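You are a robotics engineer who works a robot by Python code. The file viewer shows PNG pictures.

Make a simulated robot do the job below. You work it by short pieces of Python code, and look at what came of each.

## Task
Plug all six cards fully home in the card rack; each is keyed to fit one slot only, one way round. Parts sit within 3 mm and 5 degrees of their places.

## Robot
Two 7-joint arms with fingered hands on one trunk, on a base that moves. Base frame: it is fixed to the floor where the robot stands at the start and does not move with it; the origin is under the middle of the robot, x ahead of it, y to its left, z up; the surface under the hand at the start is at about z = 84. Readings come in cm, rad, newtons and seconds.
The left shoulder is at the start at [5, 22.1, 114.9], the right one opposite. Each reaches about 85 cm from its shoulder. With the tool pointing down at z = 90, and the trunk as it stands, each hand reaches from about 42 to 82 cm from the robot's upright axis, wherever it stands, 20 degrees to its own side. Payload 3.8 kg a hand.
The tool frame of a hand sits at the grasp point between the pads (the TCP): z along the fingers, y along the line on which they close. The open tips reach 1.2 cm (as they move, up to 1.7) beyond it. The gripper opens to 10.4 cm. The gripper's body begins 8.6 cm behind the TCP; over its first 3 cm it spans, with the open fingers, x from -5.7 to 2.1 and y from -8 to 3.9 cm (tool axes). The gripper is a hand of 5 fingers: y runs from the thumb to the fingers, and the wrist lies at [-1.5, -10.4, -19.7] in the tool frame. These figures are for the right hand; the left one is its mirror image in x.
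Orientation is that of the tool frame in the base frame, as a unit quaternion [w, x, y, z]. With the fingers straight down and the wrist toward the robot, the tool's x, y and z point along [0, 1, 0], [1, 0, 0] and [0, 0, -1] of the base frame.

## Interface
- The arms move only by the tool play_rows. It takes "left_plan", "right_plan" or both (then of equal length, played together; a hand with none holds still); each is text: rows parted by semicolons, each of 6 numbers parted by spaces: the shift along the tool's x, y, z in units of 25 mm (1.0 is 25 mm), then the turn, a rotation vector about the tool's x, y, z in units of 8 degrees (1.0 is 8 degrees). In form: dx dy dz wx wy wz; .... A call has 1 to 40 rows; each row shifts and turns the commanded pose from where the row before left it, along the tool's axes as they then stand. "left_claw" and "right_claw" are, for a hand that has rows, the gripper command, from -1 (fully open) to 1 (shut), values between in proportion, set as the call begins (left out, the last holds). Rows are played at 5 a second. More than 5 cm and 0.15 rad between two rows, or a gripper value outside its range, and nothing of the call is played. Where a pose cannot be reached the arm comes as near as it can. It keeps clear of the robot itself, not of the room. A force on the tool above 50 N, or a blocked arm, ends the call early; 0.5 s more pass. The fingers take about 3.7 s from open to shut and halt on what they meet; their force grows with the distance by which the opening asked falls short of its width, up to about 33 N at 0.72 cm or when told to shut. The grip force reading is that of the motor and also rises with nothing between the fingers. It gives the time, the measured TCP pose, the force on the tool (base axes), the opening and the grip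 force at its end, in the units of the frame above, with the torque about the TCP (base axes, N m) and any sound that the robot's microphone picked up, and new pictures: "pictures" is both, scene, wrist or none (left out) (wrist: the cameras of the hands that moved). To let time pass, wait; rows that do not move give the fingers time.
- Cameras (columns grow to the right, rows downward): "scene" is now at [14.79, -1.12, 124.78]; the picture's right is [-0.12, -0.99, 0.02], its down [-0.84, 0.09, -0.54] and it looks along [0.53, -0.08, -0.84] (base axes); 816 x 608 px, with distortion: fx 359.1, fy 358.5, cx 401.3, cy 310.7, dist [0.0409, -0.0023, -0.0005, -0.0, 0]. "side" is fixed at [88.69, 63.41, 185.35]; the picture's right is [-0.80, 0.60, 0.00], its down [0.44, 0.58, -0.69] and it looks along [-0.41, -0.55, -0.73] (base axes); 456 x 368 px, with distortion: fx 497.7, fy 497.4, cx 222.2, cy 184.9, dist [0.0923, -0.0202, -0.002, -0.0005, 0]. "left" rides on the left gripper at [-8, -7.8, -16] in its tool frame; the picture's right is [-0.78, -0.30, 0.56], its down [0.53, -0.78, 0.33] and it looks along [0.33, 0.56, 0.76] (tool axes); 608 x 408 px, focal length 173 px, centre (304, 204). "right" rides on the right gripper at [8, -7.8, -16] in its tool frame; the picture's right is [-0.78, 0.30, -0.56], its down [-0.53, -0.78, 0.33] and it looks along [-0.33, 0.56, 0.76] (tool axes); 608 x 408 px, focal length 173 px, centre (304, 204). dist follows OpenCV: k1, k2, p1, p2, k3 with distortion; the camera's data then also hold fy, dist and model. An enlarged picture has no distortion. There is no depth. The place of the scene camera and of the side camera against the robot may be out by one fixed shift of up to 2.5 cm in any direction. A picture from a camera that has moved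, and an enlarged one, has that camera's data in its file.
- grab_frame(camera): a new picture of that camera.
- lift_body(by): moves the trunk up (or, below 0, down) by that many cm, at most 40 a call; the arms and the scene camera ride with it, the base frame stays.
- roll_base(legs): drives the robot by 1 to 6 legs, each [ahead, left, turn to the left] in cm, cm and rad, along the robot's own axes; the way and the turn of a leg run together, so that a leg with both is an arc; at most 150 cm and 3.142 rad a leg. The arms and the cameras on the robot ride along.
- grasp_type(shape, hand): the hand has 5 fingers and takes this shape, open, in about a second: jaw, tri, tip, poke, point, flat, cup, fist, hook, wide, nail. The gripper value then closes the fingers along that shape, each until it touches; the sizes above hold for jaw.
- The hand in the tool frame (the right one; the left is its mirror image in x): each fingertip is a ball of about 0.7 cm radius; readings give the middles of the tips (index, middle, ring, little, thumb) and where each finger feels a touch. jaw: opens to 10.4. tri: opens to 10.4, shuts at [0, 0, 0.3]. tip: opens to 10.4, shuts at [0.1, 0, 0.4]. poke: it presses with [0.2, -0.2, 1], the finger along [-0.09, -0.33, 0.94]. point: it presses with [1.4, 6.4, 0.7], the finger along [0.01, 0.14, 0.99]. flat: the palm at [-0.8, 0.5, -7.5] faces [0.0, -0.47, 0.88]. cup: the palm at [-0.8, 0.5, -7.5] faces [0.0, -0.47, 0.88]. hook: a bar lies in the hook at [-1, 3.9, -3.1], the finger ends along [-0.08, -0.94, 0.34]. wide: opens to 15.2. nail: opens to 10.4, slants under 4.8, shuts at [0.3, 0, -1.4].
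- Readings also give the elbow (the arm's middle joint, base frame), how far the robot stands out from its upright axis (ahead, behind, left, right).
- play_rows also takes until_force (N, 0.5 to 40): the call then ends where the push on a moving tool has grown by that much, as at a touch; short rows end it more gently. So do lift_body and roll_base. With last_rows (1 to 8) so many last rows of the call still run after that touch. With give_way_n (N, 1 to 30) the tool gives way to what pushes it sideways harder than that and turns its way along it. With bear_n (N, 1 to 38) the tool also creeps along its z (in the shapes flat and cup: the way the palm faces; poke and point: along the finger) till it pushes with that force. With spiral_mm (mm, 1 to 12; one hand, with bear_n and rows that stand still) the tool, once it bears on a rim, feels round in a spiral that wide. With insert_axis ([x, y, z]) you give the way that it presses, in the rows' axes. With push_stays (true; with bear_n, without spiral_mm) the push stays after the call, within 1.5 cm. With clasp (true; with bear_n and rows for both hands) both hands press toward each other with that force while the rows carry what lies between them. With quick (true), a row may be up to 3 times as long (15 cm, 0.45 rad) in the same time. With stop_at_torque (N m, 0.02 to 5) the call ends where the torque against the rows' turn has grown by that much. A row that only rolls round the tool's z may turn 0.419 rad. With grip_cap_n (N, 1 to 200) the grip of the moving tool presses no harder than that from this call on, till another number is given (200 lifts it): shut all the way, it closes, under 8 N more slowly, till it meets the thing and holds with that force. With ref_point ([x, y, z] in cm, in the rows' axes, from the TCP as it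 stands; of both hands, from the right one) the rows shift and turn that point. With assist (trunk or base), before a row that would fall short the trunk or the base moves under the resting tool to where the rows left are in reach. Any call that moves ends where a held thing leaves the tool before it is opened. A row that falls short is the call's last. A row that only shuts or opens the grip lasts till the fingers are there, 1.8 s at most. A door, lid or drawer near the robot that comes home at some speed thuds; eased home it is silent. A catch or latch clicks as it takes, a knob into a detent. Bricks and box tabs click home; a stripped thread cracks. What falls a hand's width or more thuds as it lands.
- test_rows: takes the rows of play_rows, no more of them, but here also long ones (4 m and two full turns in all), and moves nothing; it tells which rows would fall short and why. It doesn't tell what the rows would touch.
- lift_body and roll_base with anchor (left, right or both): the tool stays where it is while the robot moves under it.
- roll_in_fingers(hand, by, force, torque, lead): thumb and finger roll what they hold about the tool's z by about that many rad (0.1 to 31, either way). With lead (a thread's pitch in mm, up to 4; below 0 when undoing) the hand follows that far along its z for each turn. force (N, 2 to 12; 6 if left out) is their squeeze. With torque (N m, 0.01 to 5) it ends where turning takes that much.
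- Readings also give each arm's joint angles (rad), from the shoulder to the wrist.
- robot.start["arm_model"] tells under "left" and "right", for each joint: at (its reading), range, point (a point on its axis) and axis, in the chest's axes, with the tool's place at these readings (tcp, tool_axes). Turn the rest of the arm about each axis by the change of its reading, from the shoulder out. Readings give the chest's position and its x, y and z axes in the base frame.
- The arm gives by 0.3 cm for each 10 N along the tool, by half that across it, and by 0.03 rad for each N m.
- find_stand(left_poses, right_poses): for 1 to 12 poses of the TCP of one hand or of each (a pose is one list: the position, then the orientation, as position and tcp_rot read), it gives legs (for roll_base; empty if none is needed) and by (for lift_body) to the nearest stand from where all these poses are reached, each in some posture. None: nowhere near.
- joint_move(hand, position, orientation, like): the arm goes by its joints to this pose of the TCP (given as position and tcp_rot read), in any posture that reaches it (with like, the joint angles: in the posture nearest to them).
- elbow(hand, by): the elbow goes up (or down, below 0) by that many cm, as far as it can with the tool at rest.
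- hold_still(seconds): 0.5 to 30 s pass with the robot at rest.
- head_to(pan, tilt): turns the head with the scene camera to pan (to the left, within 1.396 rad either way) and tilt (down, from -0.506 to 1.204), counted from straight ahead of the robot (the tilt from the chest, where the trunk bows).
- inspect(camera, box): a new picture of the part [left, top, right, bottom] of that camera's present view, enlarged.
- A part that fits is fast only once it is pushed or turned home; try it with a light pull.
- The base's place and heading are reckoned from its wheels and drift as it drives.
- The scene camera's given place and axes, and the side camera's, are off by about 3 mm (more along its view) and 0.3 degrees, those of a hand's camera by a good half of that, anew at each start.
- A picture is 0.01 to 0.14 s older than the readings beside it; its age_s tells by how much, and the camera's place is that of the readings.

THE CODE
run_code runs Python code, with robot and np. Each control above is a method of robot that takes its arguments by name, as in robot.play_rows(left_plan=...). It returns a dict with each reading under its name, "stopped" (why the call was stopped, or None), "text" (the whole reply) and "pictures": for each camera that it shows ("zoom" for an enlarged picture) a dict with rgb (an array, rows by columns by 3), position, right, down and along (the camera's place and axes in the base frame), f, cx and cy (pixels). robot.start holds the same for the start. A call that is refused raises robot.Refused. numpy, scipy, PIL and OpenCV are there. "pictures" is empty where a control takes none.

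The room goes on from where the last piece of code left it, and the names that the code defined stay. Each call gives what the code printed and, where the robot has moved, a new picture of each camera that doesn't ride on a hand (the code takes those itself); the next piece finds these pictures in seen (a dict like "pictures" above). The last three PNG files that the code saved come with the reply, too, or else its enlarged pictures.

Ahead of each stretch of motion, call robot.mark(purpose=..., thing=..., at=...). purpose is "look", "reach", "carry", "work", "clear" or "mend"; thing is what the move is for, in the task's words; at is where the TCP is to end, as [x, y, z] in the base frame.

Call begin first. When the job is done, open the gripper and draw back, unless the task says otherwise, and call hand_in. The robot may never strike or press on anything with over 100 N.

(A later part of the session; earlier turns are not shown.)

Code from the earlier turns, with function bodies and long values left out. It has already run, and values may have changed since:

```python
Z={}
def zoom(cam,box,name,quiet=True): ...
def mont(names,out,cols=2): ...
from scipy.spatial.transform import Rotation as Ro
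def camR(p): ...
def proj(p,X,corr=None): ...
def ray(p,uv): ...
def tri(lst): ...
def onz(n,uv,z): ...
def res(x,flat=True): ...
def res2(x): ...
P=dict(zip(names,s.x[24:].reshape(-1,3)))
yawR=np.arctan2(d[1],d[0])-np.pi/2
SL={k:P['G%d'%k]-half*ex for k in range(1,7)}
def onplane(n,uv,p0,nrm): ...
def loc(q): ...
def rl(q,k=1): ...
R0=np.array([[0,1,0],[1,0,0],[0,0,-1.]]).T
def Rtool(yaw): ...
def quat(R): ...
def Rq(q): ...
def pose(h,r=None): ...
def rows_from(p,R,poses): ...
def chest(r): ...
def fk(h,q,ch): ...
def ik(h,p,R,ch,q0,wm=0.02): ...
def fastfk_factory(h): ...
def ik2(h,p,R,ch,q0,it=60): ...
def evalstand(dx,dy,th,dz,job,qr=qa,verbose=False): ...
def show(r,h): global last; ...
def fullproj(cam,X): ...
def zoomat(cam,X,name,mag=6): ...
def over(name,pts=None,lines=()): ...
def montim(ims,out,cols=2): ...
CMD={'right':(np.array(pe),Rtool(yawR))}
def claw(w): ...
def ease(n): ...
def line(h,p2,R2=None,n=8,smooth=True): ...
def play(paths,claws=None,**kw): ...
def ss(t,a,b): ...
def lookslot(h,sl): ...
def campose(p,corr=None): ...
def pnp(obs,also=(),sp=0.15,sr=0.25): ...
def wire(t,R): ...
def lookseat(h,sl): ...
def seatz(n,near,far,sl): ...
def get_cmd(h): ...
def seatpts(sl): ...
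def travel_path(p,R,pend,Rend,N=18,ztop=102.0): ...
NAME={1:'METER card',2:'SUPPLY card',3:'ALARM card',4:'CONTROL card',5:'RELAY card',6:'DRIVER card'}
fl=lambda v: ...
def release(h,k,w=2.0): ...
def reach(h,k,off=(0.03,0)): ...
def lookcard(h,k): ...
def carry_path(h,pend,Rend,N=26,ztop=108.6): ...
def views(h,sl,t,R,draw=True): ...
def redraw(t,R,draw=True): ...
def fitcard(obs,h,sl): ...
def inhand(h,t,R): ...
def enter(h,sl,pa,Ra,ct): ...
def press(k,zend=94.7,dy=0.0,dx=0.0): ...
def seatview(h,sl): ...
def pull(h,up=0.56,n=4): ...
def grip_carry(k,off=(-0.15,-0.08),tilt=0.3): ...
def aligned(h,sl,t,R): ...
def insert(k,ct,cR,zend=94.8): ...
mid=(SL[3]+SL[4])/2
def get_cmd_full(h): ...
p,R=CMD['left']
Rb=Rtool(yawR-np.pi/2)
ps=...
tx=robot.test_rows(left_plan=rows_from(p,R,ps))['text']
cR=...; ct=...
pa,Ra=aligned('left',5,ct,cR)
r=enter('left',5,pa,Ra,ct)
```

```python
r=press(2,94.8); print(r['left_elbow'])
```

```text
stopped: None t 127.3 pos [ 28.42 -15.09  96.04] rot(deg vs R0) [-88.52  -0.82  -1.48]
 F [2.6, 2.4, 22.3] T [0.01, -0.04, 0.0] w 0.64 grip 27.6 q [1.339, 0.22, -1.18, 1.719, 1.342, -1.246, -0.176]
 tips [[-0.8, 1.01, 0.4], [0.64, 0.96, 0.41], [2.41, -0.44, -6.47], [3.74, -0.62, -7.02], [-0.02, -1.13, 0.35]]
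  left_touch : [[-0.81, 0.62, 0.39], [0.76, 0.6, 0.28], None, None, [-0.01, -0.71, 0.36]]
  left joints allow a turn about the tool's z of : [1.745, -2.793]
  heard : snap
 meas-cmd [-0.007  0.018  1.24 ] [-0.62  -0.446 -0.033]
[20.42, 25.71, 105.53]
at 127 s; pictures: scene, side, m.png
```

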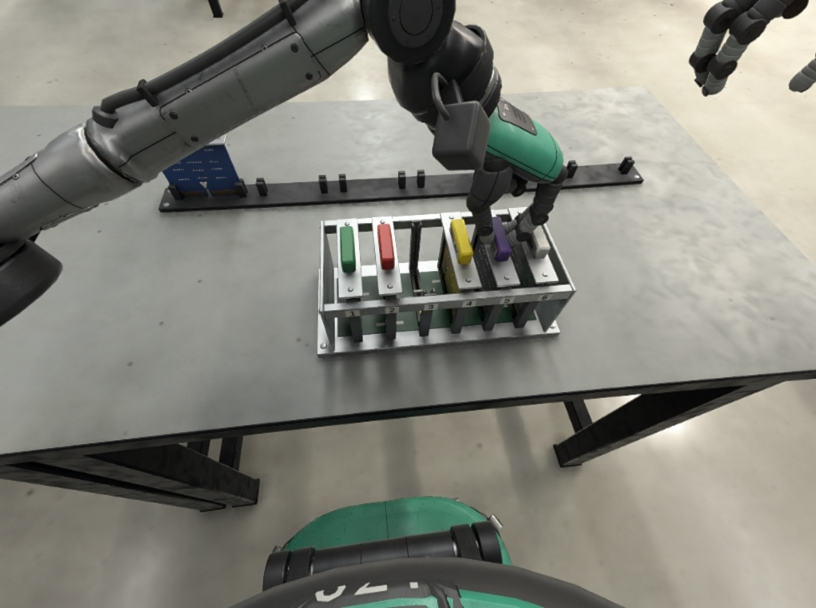

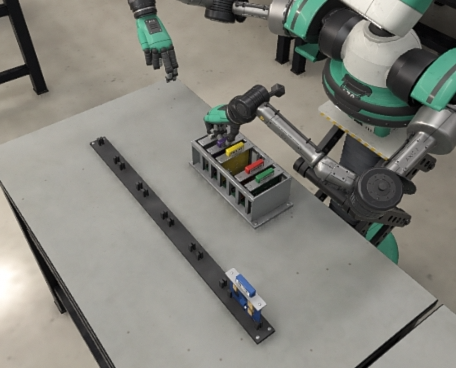

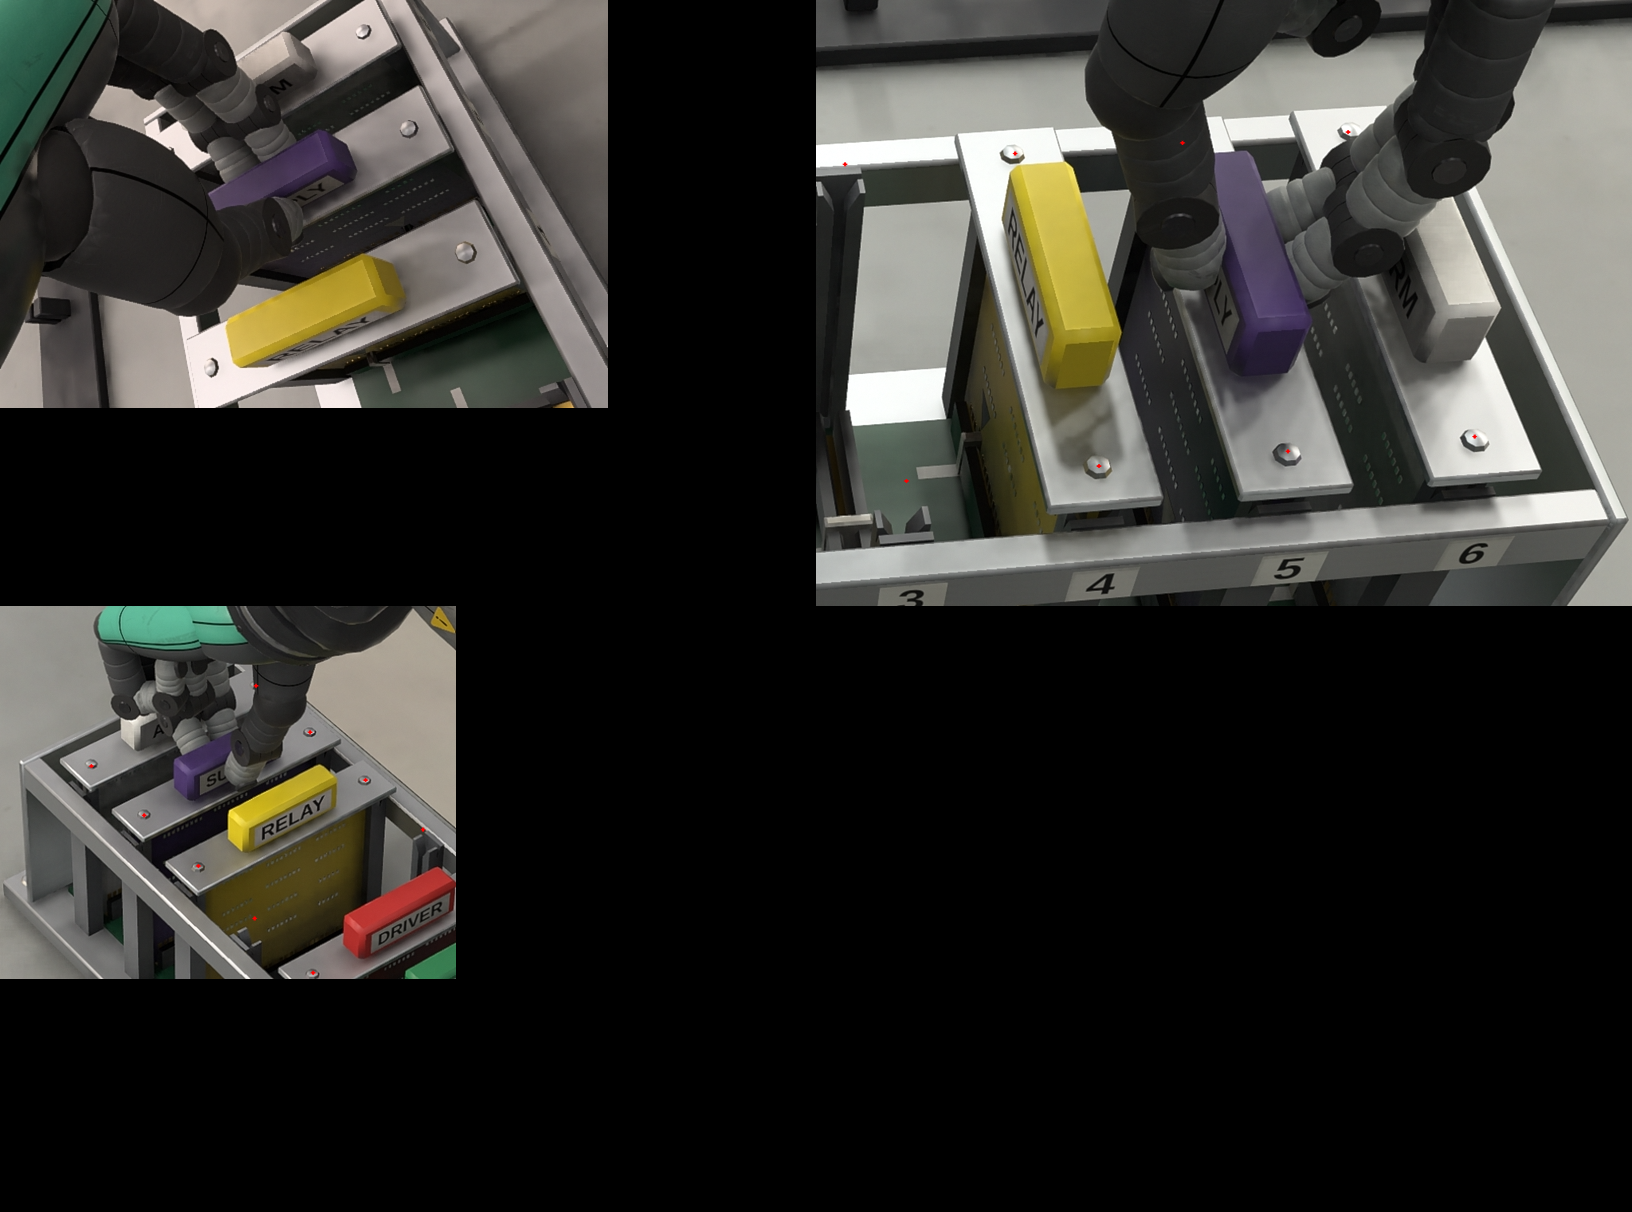

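```python
if pull('left',0.5):
    r=release('left',2,1.8)
    if not r['stopped'] and r['left_gripper_width']>1.45:
        r=reach('left',1,off=(0.0,0.0))
    lookcard('left',1)
else: seatview('left',5)
```

```text
stopped: None t 128.6 pos [ 28.59 -15.13  96.32] rot(deg vs R0) [-88.51  -0.35  -0.8 ]
 F [1.1, 0.2, -7.2] T [-0.01, -0.02, 0.05] w 0.56 grip 28.0 q [1.347, 0.215, -1.175, 1.716, 1.351, -1.264, -0.171]
 tips [[-0.8, 1.01, 0.4], [0.46, 0.99, 0.44], [2.41, -0.44, -6.47], [3.74, -0.62, -7.02], [-0.06, -1.26, 0.31]]
  left_touch : [[-0.78, 0.57, 0.44], [0.5, 0.58, 0.41], None, None, [-0.03, -0.76, 0.31]]
  left joints allow a turn about the tool's z of : [1.745, -2.793]
 meas-cmd [ 0.163 -0.022 -0.22 ] [ 0.061  0.021 -0.034]
PULL ok 0.2799999999999869
stopped: None t 130.5 pos [ 28.52 -15.12  99.54] rot(deg vs R0) [-88.4   -0.36  -0.91]
 F [0.8, 0.2, 0.5] T [-0.02, -0.02, 0.0] w 1.97 grip 0.0 q [1.396, 0.194, -1.133, 1.705, 1.388, -1.314, -0.152]
 tips [[-0.71, 1.62, 0.28], [0.92, 1.62, 0.42], [2.44, -0.76, -5.67], [3.71, -0.84, -6.2], [-0.11, -1.68, 0.33]]
  left joints allow a turn about the tool's z of : [1.745, -2.793]
 meas-cmd [ 0.093 -0.012  0.04 ] [-0.053  0.02   0.08 ]
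stopped: None t 135.2 pos [51.85 22.35 95.64] rot(deg vs R0) [-0.97  0.08  0.08]
 F [-0.2, -0.7, -0.2] T [-0.02, 0.02, 0.0] w 3.26 grip 0.1 q [1.337, 0.794, -1.035, 1.552, 0.918, -1.297, 0.642]
 tips [[-0.96, 2.31, 0.32], [0.99, 2.31, 0.44], [2.44, -0.76, -5.67], [3.71, -0.84, -6.2], [-0.02, -2.34, 0.29]]
  left joints allow a turn about the tool's z of : [1.571, -1.92]
 meas-cmd [-0.099  0.013 -0.01 ] [ 0.081  0.081 -0.402]
at 135 s; pictures: scene, side, m.png
```

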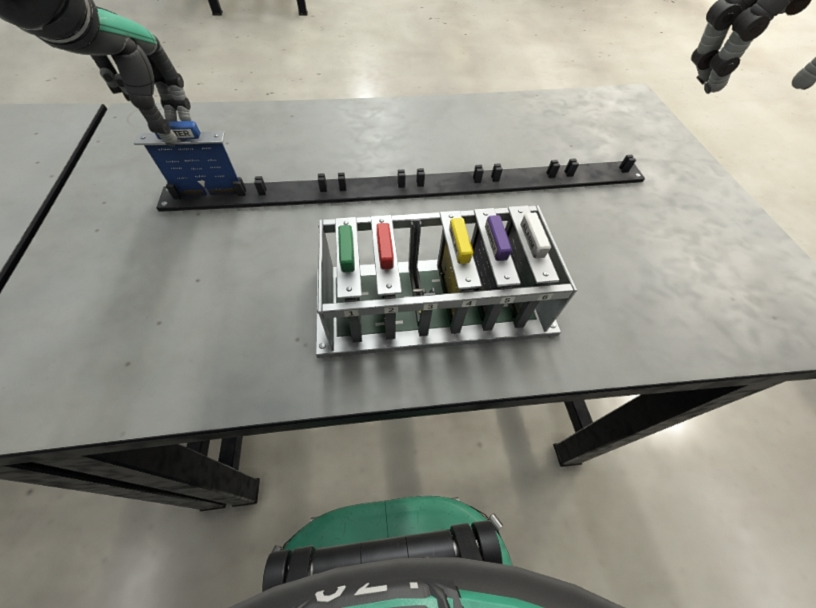

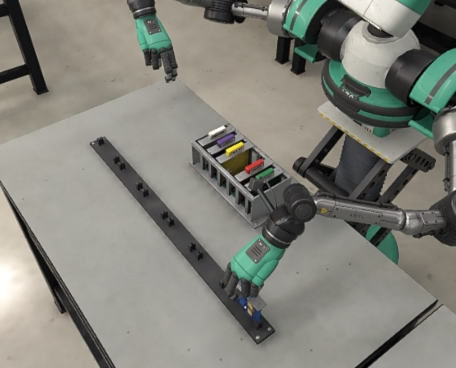

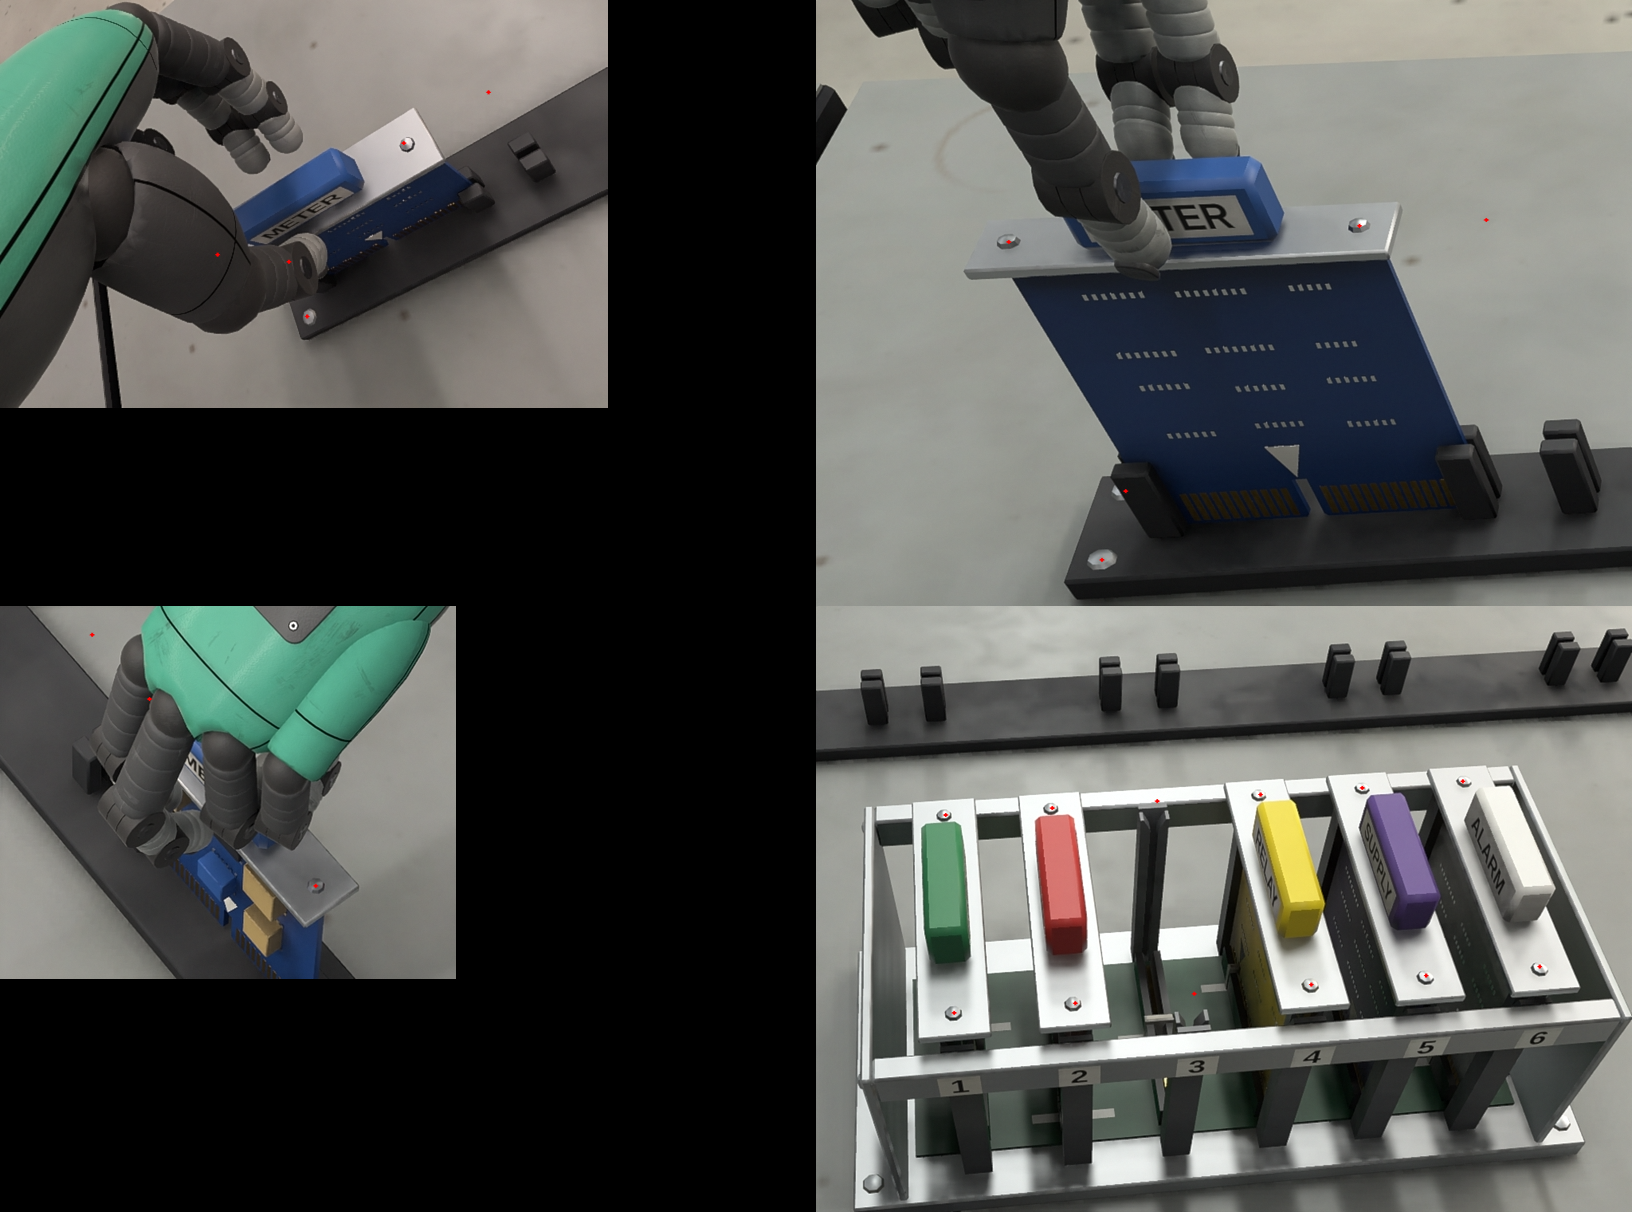

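```python
if grip_carry(1,off=(-0.1,-0.15),tilt=-0.3): views('left',3,None,None,False)
```

```text
stopped: None t 137.6 pos [51.88 22.34 95.62] rot(deg vs R0) [-0.97  0.08  0.08]
 F [-0.2, -0.5, -0.5] T [-0.01, -0.01, 0.02] w 0.96 grip 11.6 q [1.337, 0.794, -1.035, 1.55, 0.918, -1.295, 0.642]
 tips [[-0.88, 0.98, 0.4], [0.96, 1.01, 0.25], [2.54, -0.69, -6.24], [3.61, -0.71, -6.82], [0.02, -1.43, 0.28]]
  left_mean force : [0.08, -0.11, 0.05]
  left_touch : [[-0.88, 0.51, 0.4], [0.91, 0.46, 0.26], None, None, [-0.03, -0.85, 0.28]]
  right_mean force : [-0.25, 0.18, -0.05]
  left joints allow a turn about the tool's z of : [1.571, -1.92]
 meas-cmd [-0.069  0.003 -0.03 ] [ 0.081  0.081 -0.402]
stopped: None t 143.1 pos [ 28.61  -7.13 105.73] rot(deg vs R0) [-90.69   0.23  -0.11]
 F [-0.7, 0.2, 0.2] T [0.04, -0.01, -0.01] w 0.9 grip 11.6 q [1.436, 0.365, -0.967, 1.819, 1.569, -1.48, -0.211]
 tips [[-0.88, 0.98, 0.4], [0.86, 1.06, 0.43], [2.52, -0.38, -6.56], [3.75, -0.54, -7.16], [0.02, -1.43, 0.28]]
  left_touch : [[-0.97, 0.5, 0.36], [0.92, 0.5, 0.32], None, None, [-0.01, -0.87, 0.3]]
  left joints allow a turn about the tool's z of : [2.443, -3.665]
 meas-cmd [ 0.173 -0.071  0.03 ] [ 0.187  0.229 -0.118]
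at 143 s; pictures: scene, side, m.png, m2.png
```

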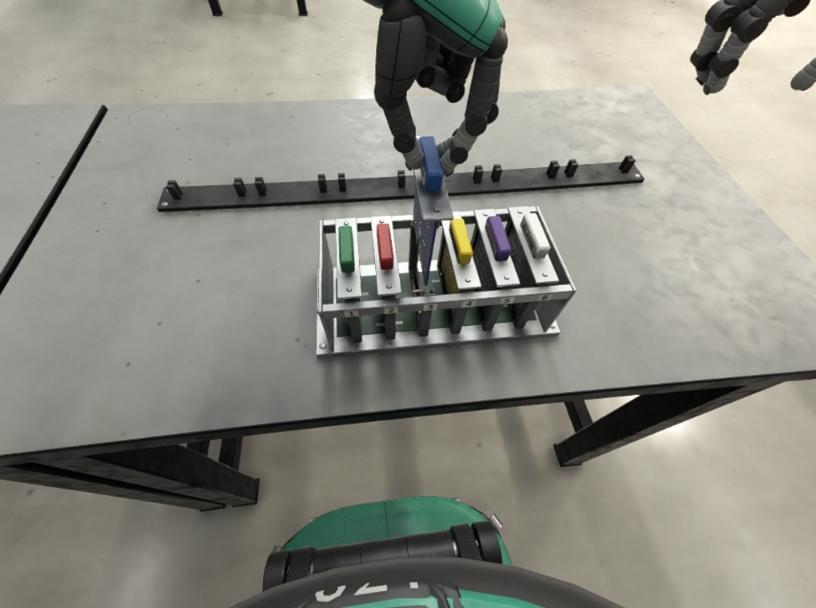

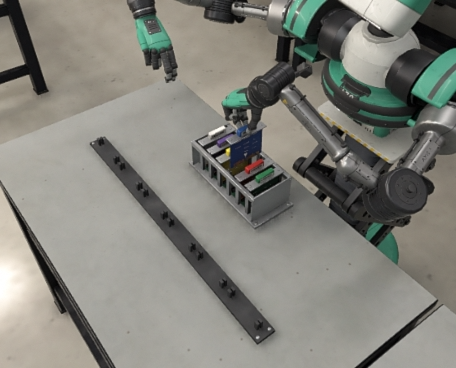

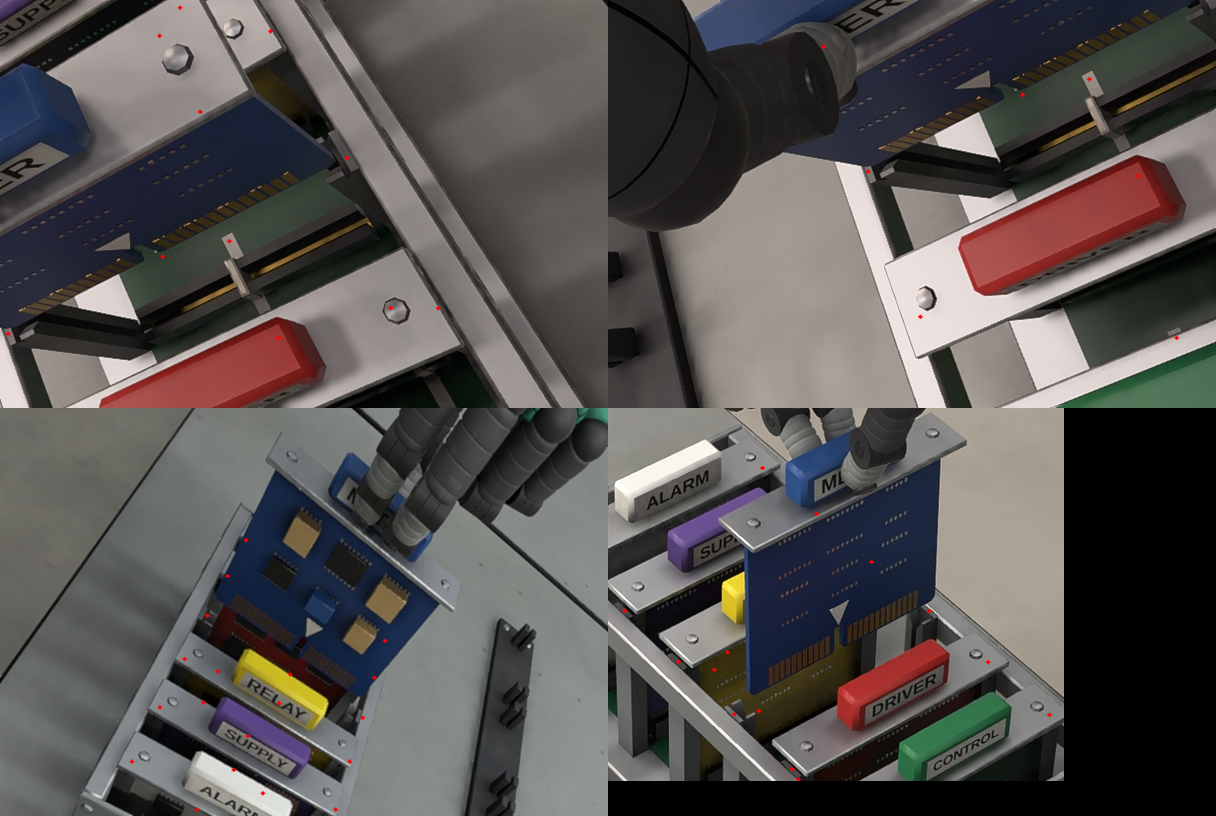

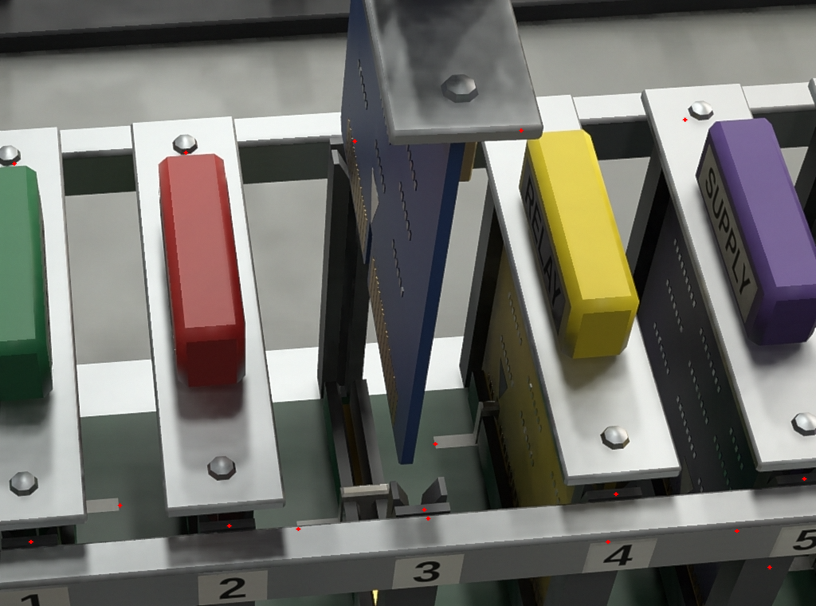

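```python
pnp({'A':{'Sn2':(396,310),'Sn4':(233,28),'M3r':(227,235),'N3':(342,150)},'B':{'Sf2':(318,298),'M3r':(479,73),'M1r':(565,329)}})
pnp({'C':{'Sn4':(198,245),'Sf4':(343,336),'Sn5':(174,293),'Sn6':(145,348),'Sf5':(329,384)}})
ct,cR=fitcard({'A':{'sn':(177,58),'nuL':(335,158)},'B':{'fuL':(257,166)},'C':{'sn':(291,47),'sf':(445,175)},'D':{'sf':(145,115),'sn':(325,25),'fuL':(145,284),'nuL':(325,186)},'E':{'sn':(460,87),'nu0':(406,463),'fuL':(341,123)}},'left',3)
pa,Ra=aligned('left',3,ct,cR); print(pa,np.degrees(Ro.from_matrix(Ra@R0.T).as_euler('zyx')))
inhand('left',ct,cR)
print('notch',cR.T@(onplane('D',(230,219),ct+0.12*cR[:,1],cR[:,1])-ct))
redraw(ct,cR)
```

```text
pnp left rms 0.6 max 1.51 [-0.118  0.122 -0.275] [-0.091  0.124  0.067] base shift [0.008 0.145 0.067]
pnp right rms 0.56 max 1.36 [0.105 0.044 0.286] [ 0.102 -0.018  0.054] base shift [ 0.151  0.064 -0.043]
A sn [0.4 2. ] | A nuL [1.2 0.7] | B fuL [0.8 0.3] | C sn [ 1.1 -0.3] | C sf [0.6 1.2] | D sf [0.8 0.4] | D sn [ 0.1 -0.5] | D fuL [-0.5 -0.4] | D nuL [ 2.  -0.8] | E sn [1.9 0.3] | E nu0 [ 1.  -0.2] | E fuL [ 0.4 -3. ] | 
card top [ -0.088   0.148 104.329] rot [ 1.452  1.148 -0.661]
bottom near [-5.274  0.444 95.015] far [ 4.723  0.332 94.813]
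[ 28.604  -7.214 105.728] [-89.998  -1.006  -1.646]
in hand: top [-0.158 -0.371  1.401] rot [ 1.568 -0.922  0.54 ]
notch [ 0.454  0.12  -7.908]
at 143 s; pictures: m.png, m2.png
```

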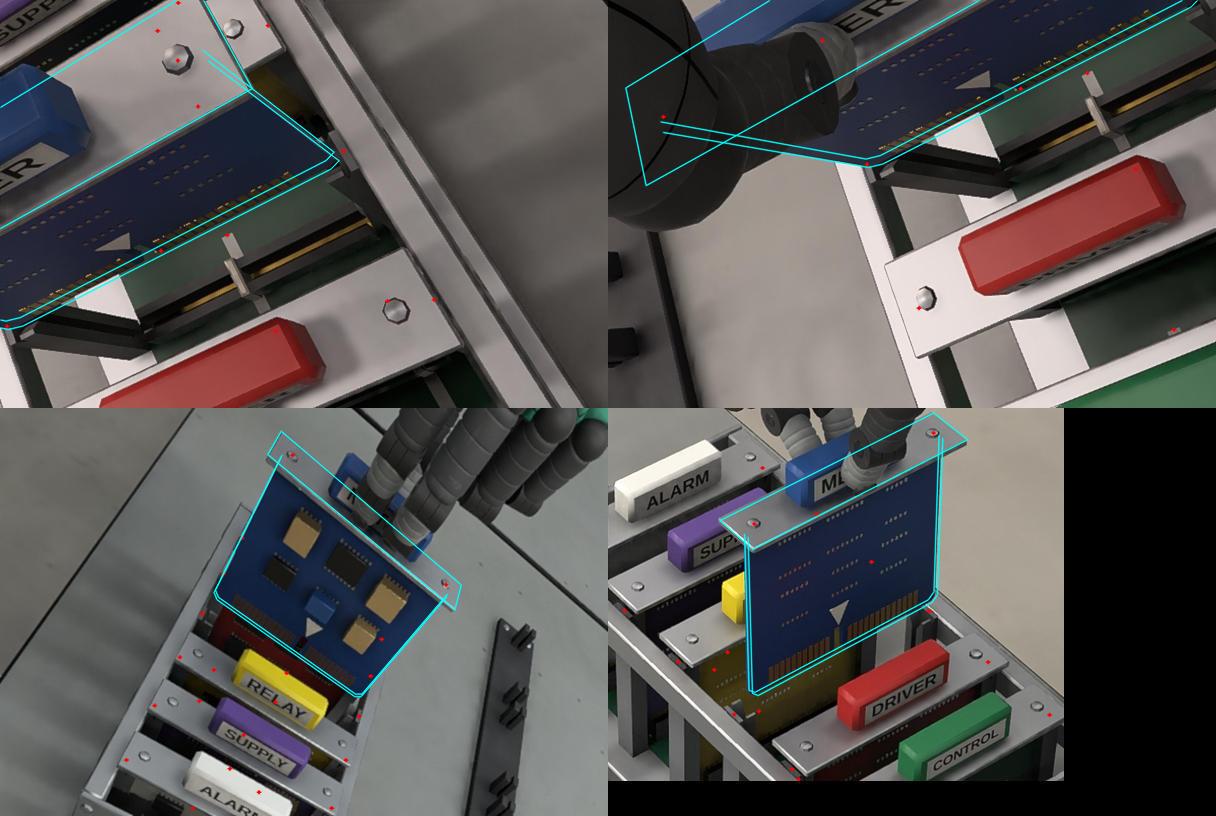

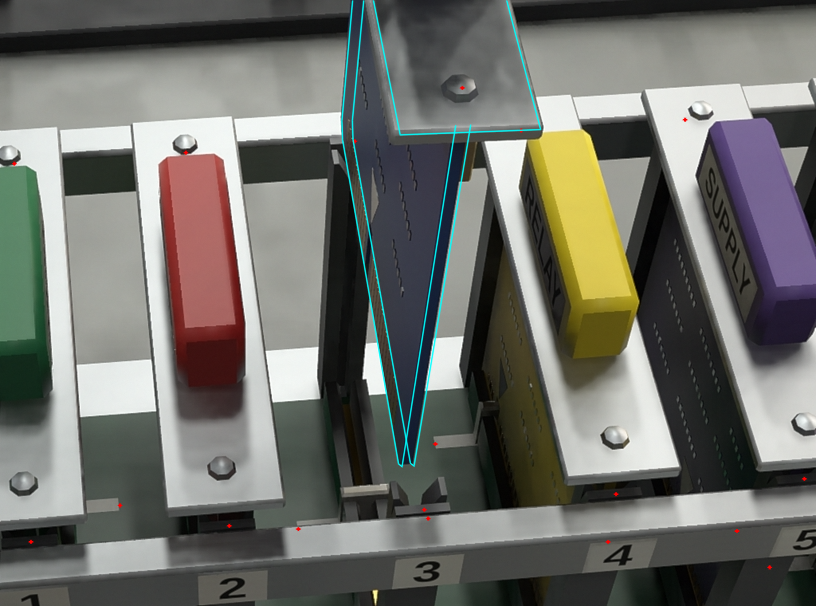

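```python
r=enter('left',3,pa-[0.04,0,0],Ra,ct)
```

```text
stopped: None t 145.8 pos [ 28.6   -7.19 102.21] rot(deg vs R0) [-90.02  -1.26  -1.6 ]
 F [-0.7, -0.2, -0.6] T [0.01, -0.02, 0.04] w 0.9 grip 11.8 q [1.367, 0.415, -1.011, 1.88, 1.51, -1.389, -0.23]
 tips [[-0.88, 0.98, 0.4], [0.86, 1.06, 0.43], [2.52, -0.38, -6.56], [3.75, -0.54, -7.16], [0.12, -1.45, 0.32]]
  left_touch : [[-0.95, 0.52, 0.43], [0.8, 0.51, 0.33], None, None, [-0.02, -0.84, 0.28]]
  left joints allow a turn about the tool's z of : [2.618, -3.491]
 meas-cmd [0.036 0.024 0.111] [ 0.042 -0.255 -0.012]
at 146 s; pictures: scene, side, m.png
```

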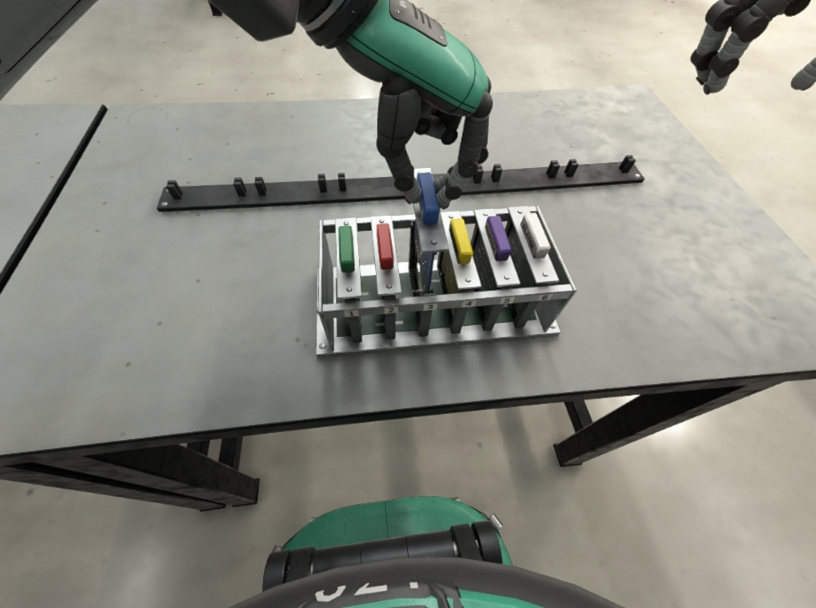

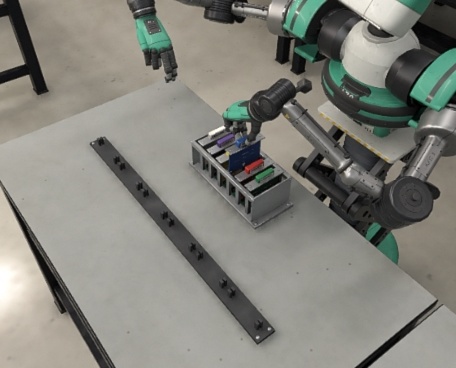

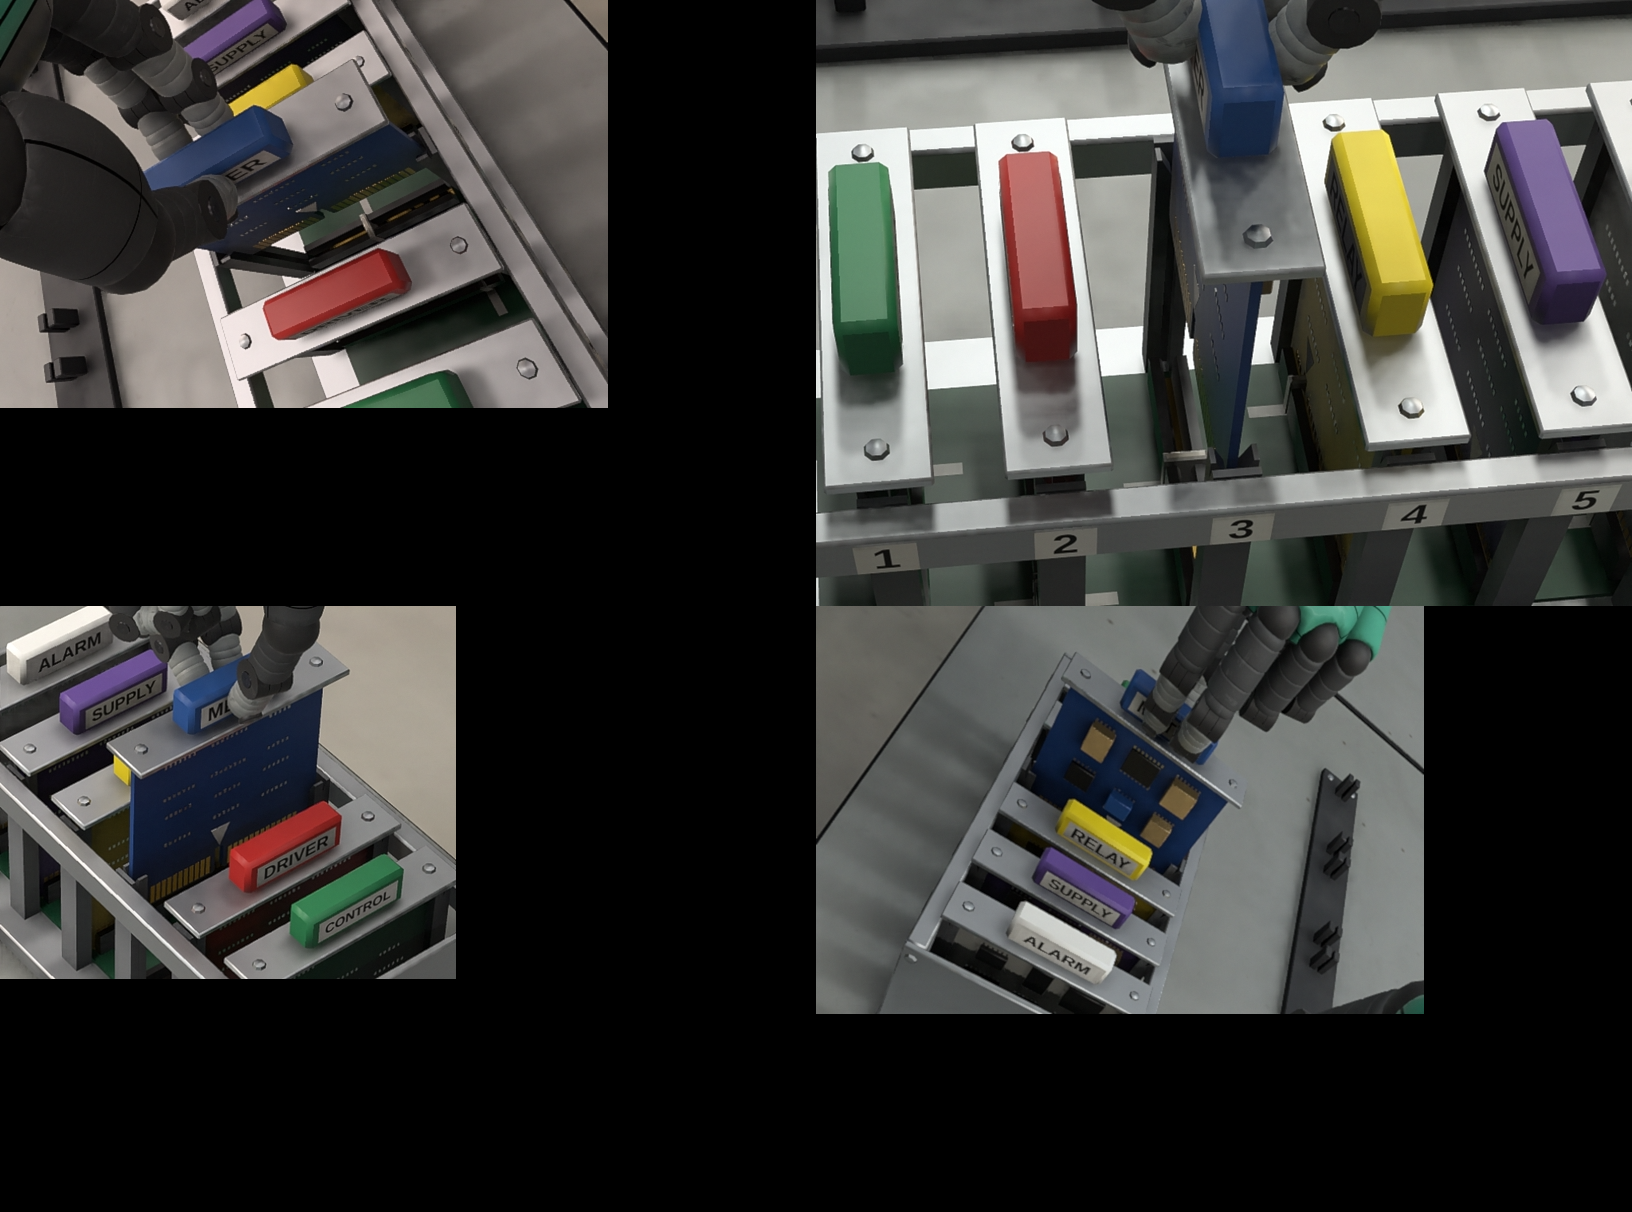

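```python
r=press(1,94.75,dx=-0.04)
```

```text
stopped: None t 149.9 pos [28.41 -7.19 96.05] rot(deg vs R0) [-89.92  -1.61  -2.18]
 F [2.2, 3.7, 24.4] T [0.08, -0.02, 0.13] w 0.7 grip 27.8 q [1.246, 0.454, -1.07, 1.908, 1.41, -1.29, -0.284]
 tips [[-0.68, 0.85, 0.49], [0.89, 0.82, 0.25], [2.52, -0.38, -6.56], [3.75, -0.54, -7.16], [0.0, -1.23, 0.2]]
  left_touch : [[-0.7, 0.56, 0.35], [0.93, 0.53, 0.29], None, None, [-0.02, -0.91, 0.31]]
  left joints allow a turn about the tool's z of : [2.793, -2.967]
  heard : snap
 meas-cmd [-0.114  0.024  1.3  ] [-0.531 -0.597  0.102]
at 150 s; pictures: scene, side, m.png
```

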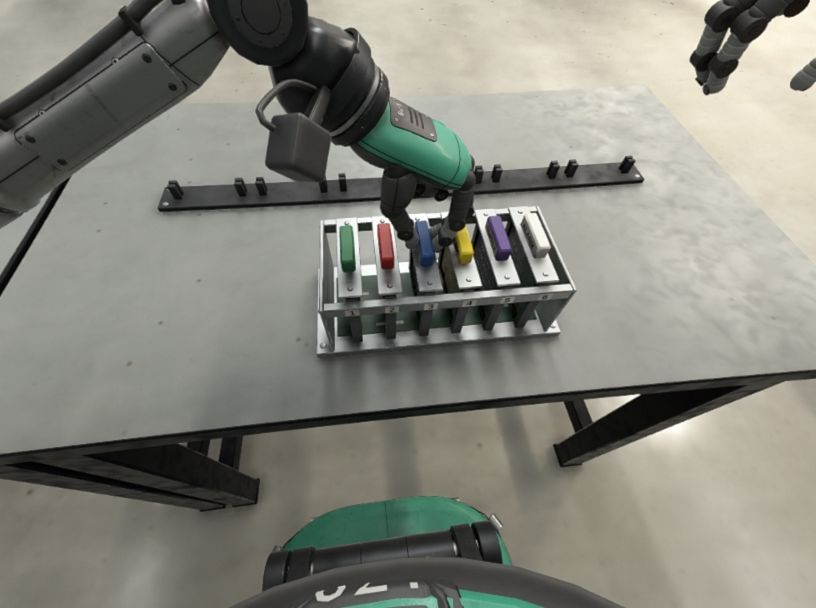

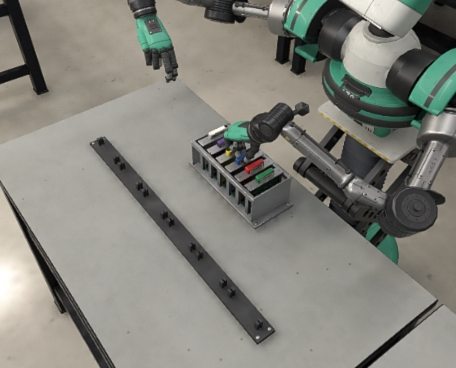

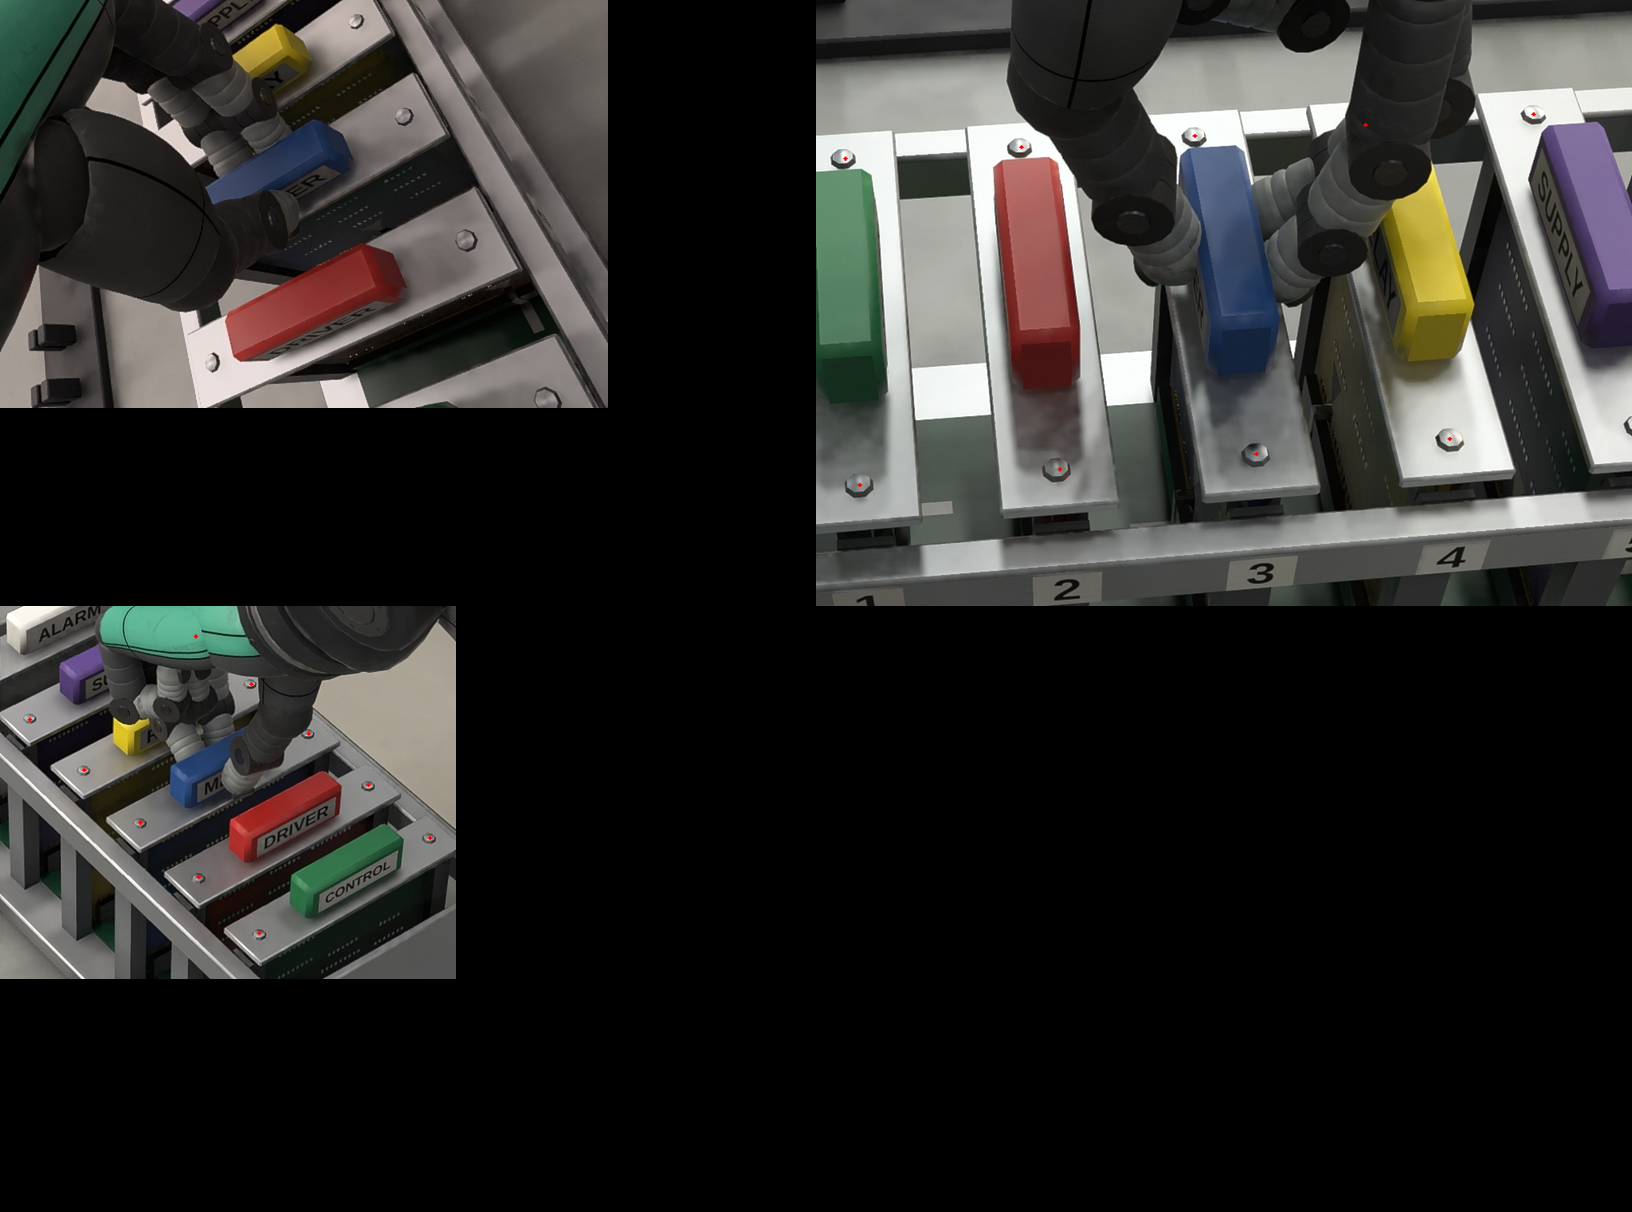

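```python
if pull('left',0.52):
    r=release('left',1,1.9)
    if not r['stopped'] and r['left_gripper_width']>1.45:
        robot.mark(purpose='clear',thing=NAME[1],at=[32.0,14.0,110.0])
        p,R=CMD['left']; w=Ro.from_matrix(R.T@Rtool(np.radians(-70))).as_rotvec(); N=13; lp=[]
        for t in np.arange(1,N+1)/N:
            lp.append((np.r_[p[:2]+(np.array([32,14])-p[:2])*ss(t,0.08,1),p[2]+(110-p[2])*ss(t,0,0.7)],R@Ro.from_rotvec(w*ss(t,0.08,1)).as_matrix()))
        r=play({'left':lp},{'left':-1.0})
pts={k:v for k,v in P.items() if k[0]=='S'}
zoomat('scene',[mid],'a',3);zoomat('side',[mid],'b',4);zoomat('left',[mid],'c',3.5);zoomat('right',[mid],'d',3.5)
montim([over('a',pts),over('b',pts),Z['c']['rgb'],Z['d']['rgb']],'m.png')
```

```text
stopped: None t 151.1 pos [28.58 -7.19 96.25] rot(deg vs R0) [-90.13  -1.03  -1.49]
 F [1.3, 0.4, -8.0] T [-0.03, -0.02, 0.03] w 0.63 grip 28.0 q [1.255, 0.449, -1.066, 1.904, 1.421, -1.309, -0.278]
 tips [[-0.76, 0.92, 0.4], [0.78, 0.99, 0.38], [2.52, -0.38, -6.56], [3.75, -0.54, -7.16], [0.05, -1.34, 0.32]]
  left_touch : [[-0.82, 0.6, 0.42], [0.82, 0.6, 0.36], None, None, [0.03, -1.01, 0.31]]
  left joints allow a turn about the tool's z of : [2.793, -3.491]
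 meas-cmd [ 0.056  0.024 -0.32 ] [ 0.158 -0.027 -0.129]
PULL ok 0.20000000000000284
stopped: None t 153.0 pos [28.42 -7.32 99.59] rot(deg vs R0) [-90.01  -0.92  -1.6 ]
 F [0.0, -0.2, -0.2] T [0.0, 0.01, 0.03] w 2.01 grip 0.0 q [1.309, 0.424, -1.03, 1.892, 1.464, -1.36, -0.25]
 tips [[-0.9, 1.72, 0.43], [0.93, 1.71, 0.4], [2.53, -0.75, -5.5], [3.67, -0.75, -6.25], [0.04, -1.63, 0.34]]
  left joints allow a turn about the tool's z of : [2.618, -3.142]
 meas-cmd [-0.104 -0.106  0.09 ] [ 0.042  0.089 -0.017]
stopped: None t 156.1 pos [ 31.94  13.95 110.08] rot(deg vs R0) [-69.85  -0.04  -0.23]
 F [0.6, 0.4, 0.4] T [-0.01, 0.01, 0.01] w 9.75 grip 0.1 q [1.363, 0.922, -0.698, 1.957, 1.752, -1.562, -0.216]
 tips [[-0.95, 5.38, 0.44], [0.91, 5.98, 0.39], [2.53, -0.75, -5.5], [3.55, -0.91, -6.23], [-0.01, -5.93, 0.11]]
  left joints allow a turn about the tool's z of : [2.443, -3.491]
 meas-cmd [-0.06 -0.05  0.08] [-0.226 -0.04   0.149]
at 157 s; pictures: scene, side, m.png
```

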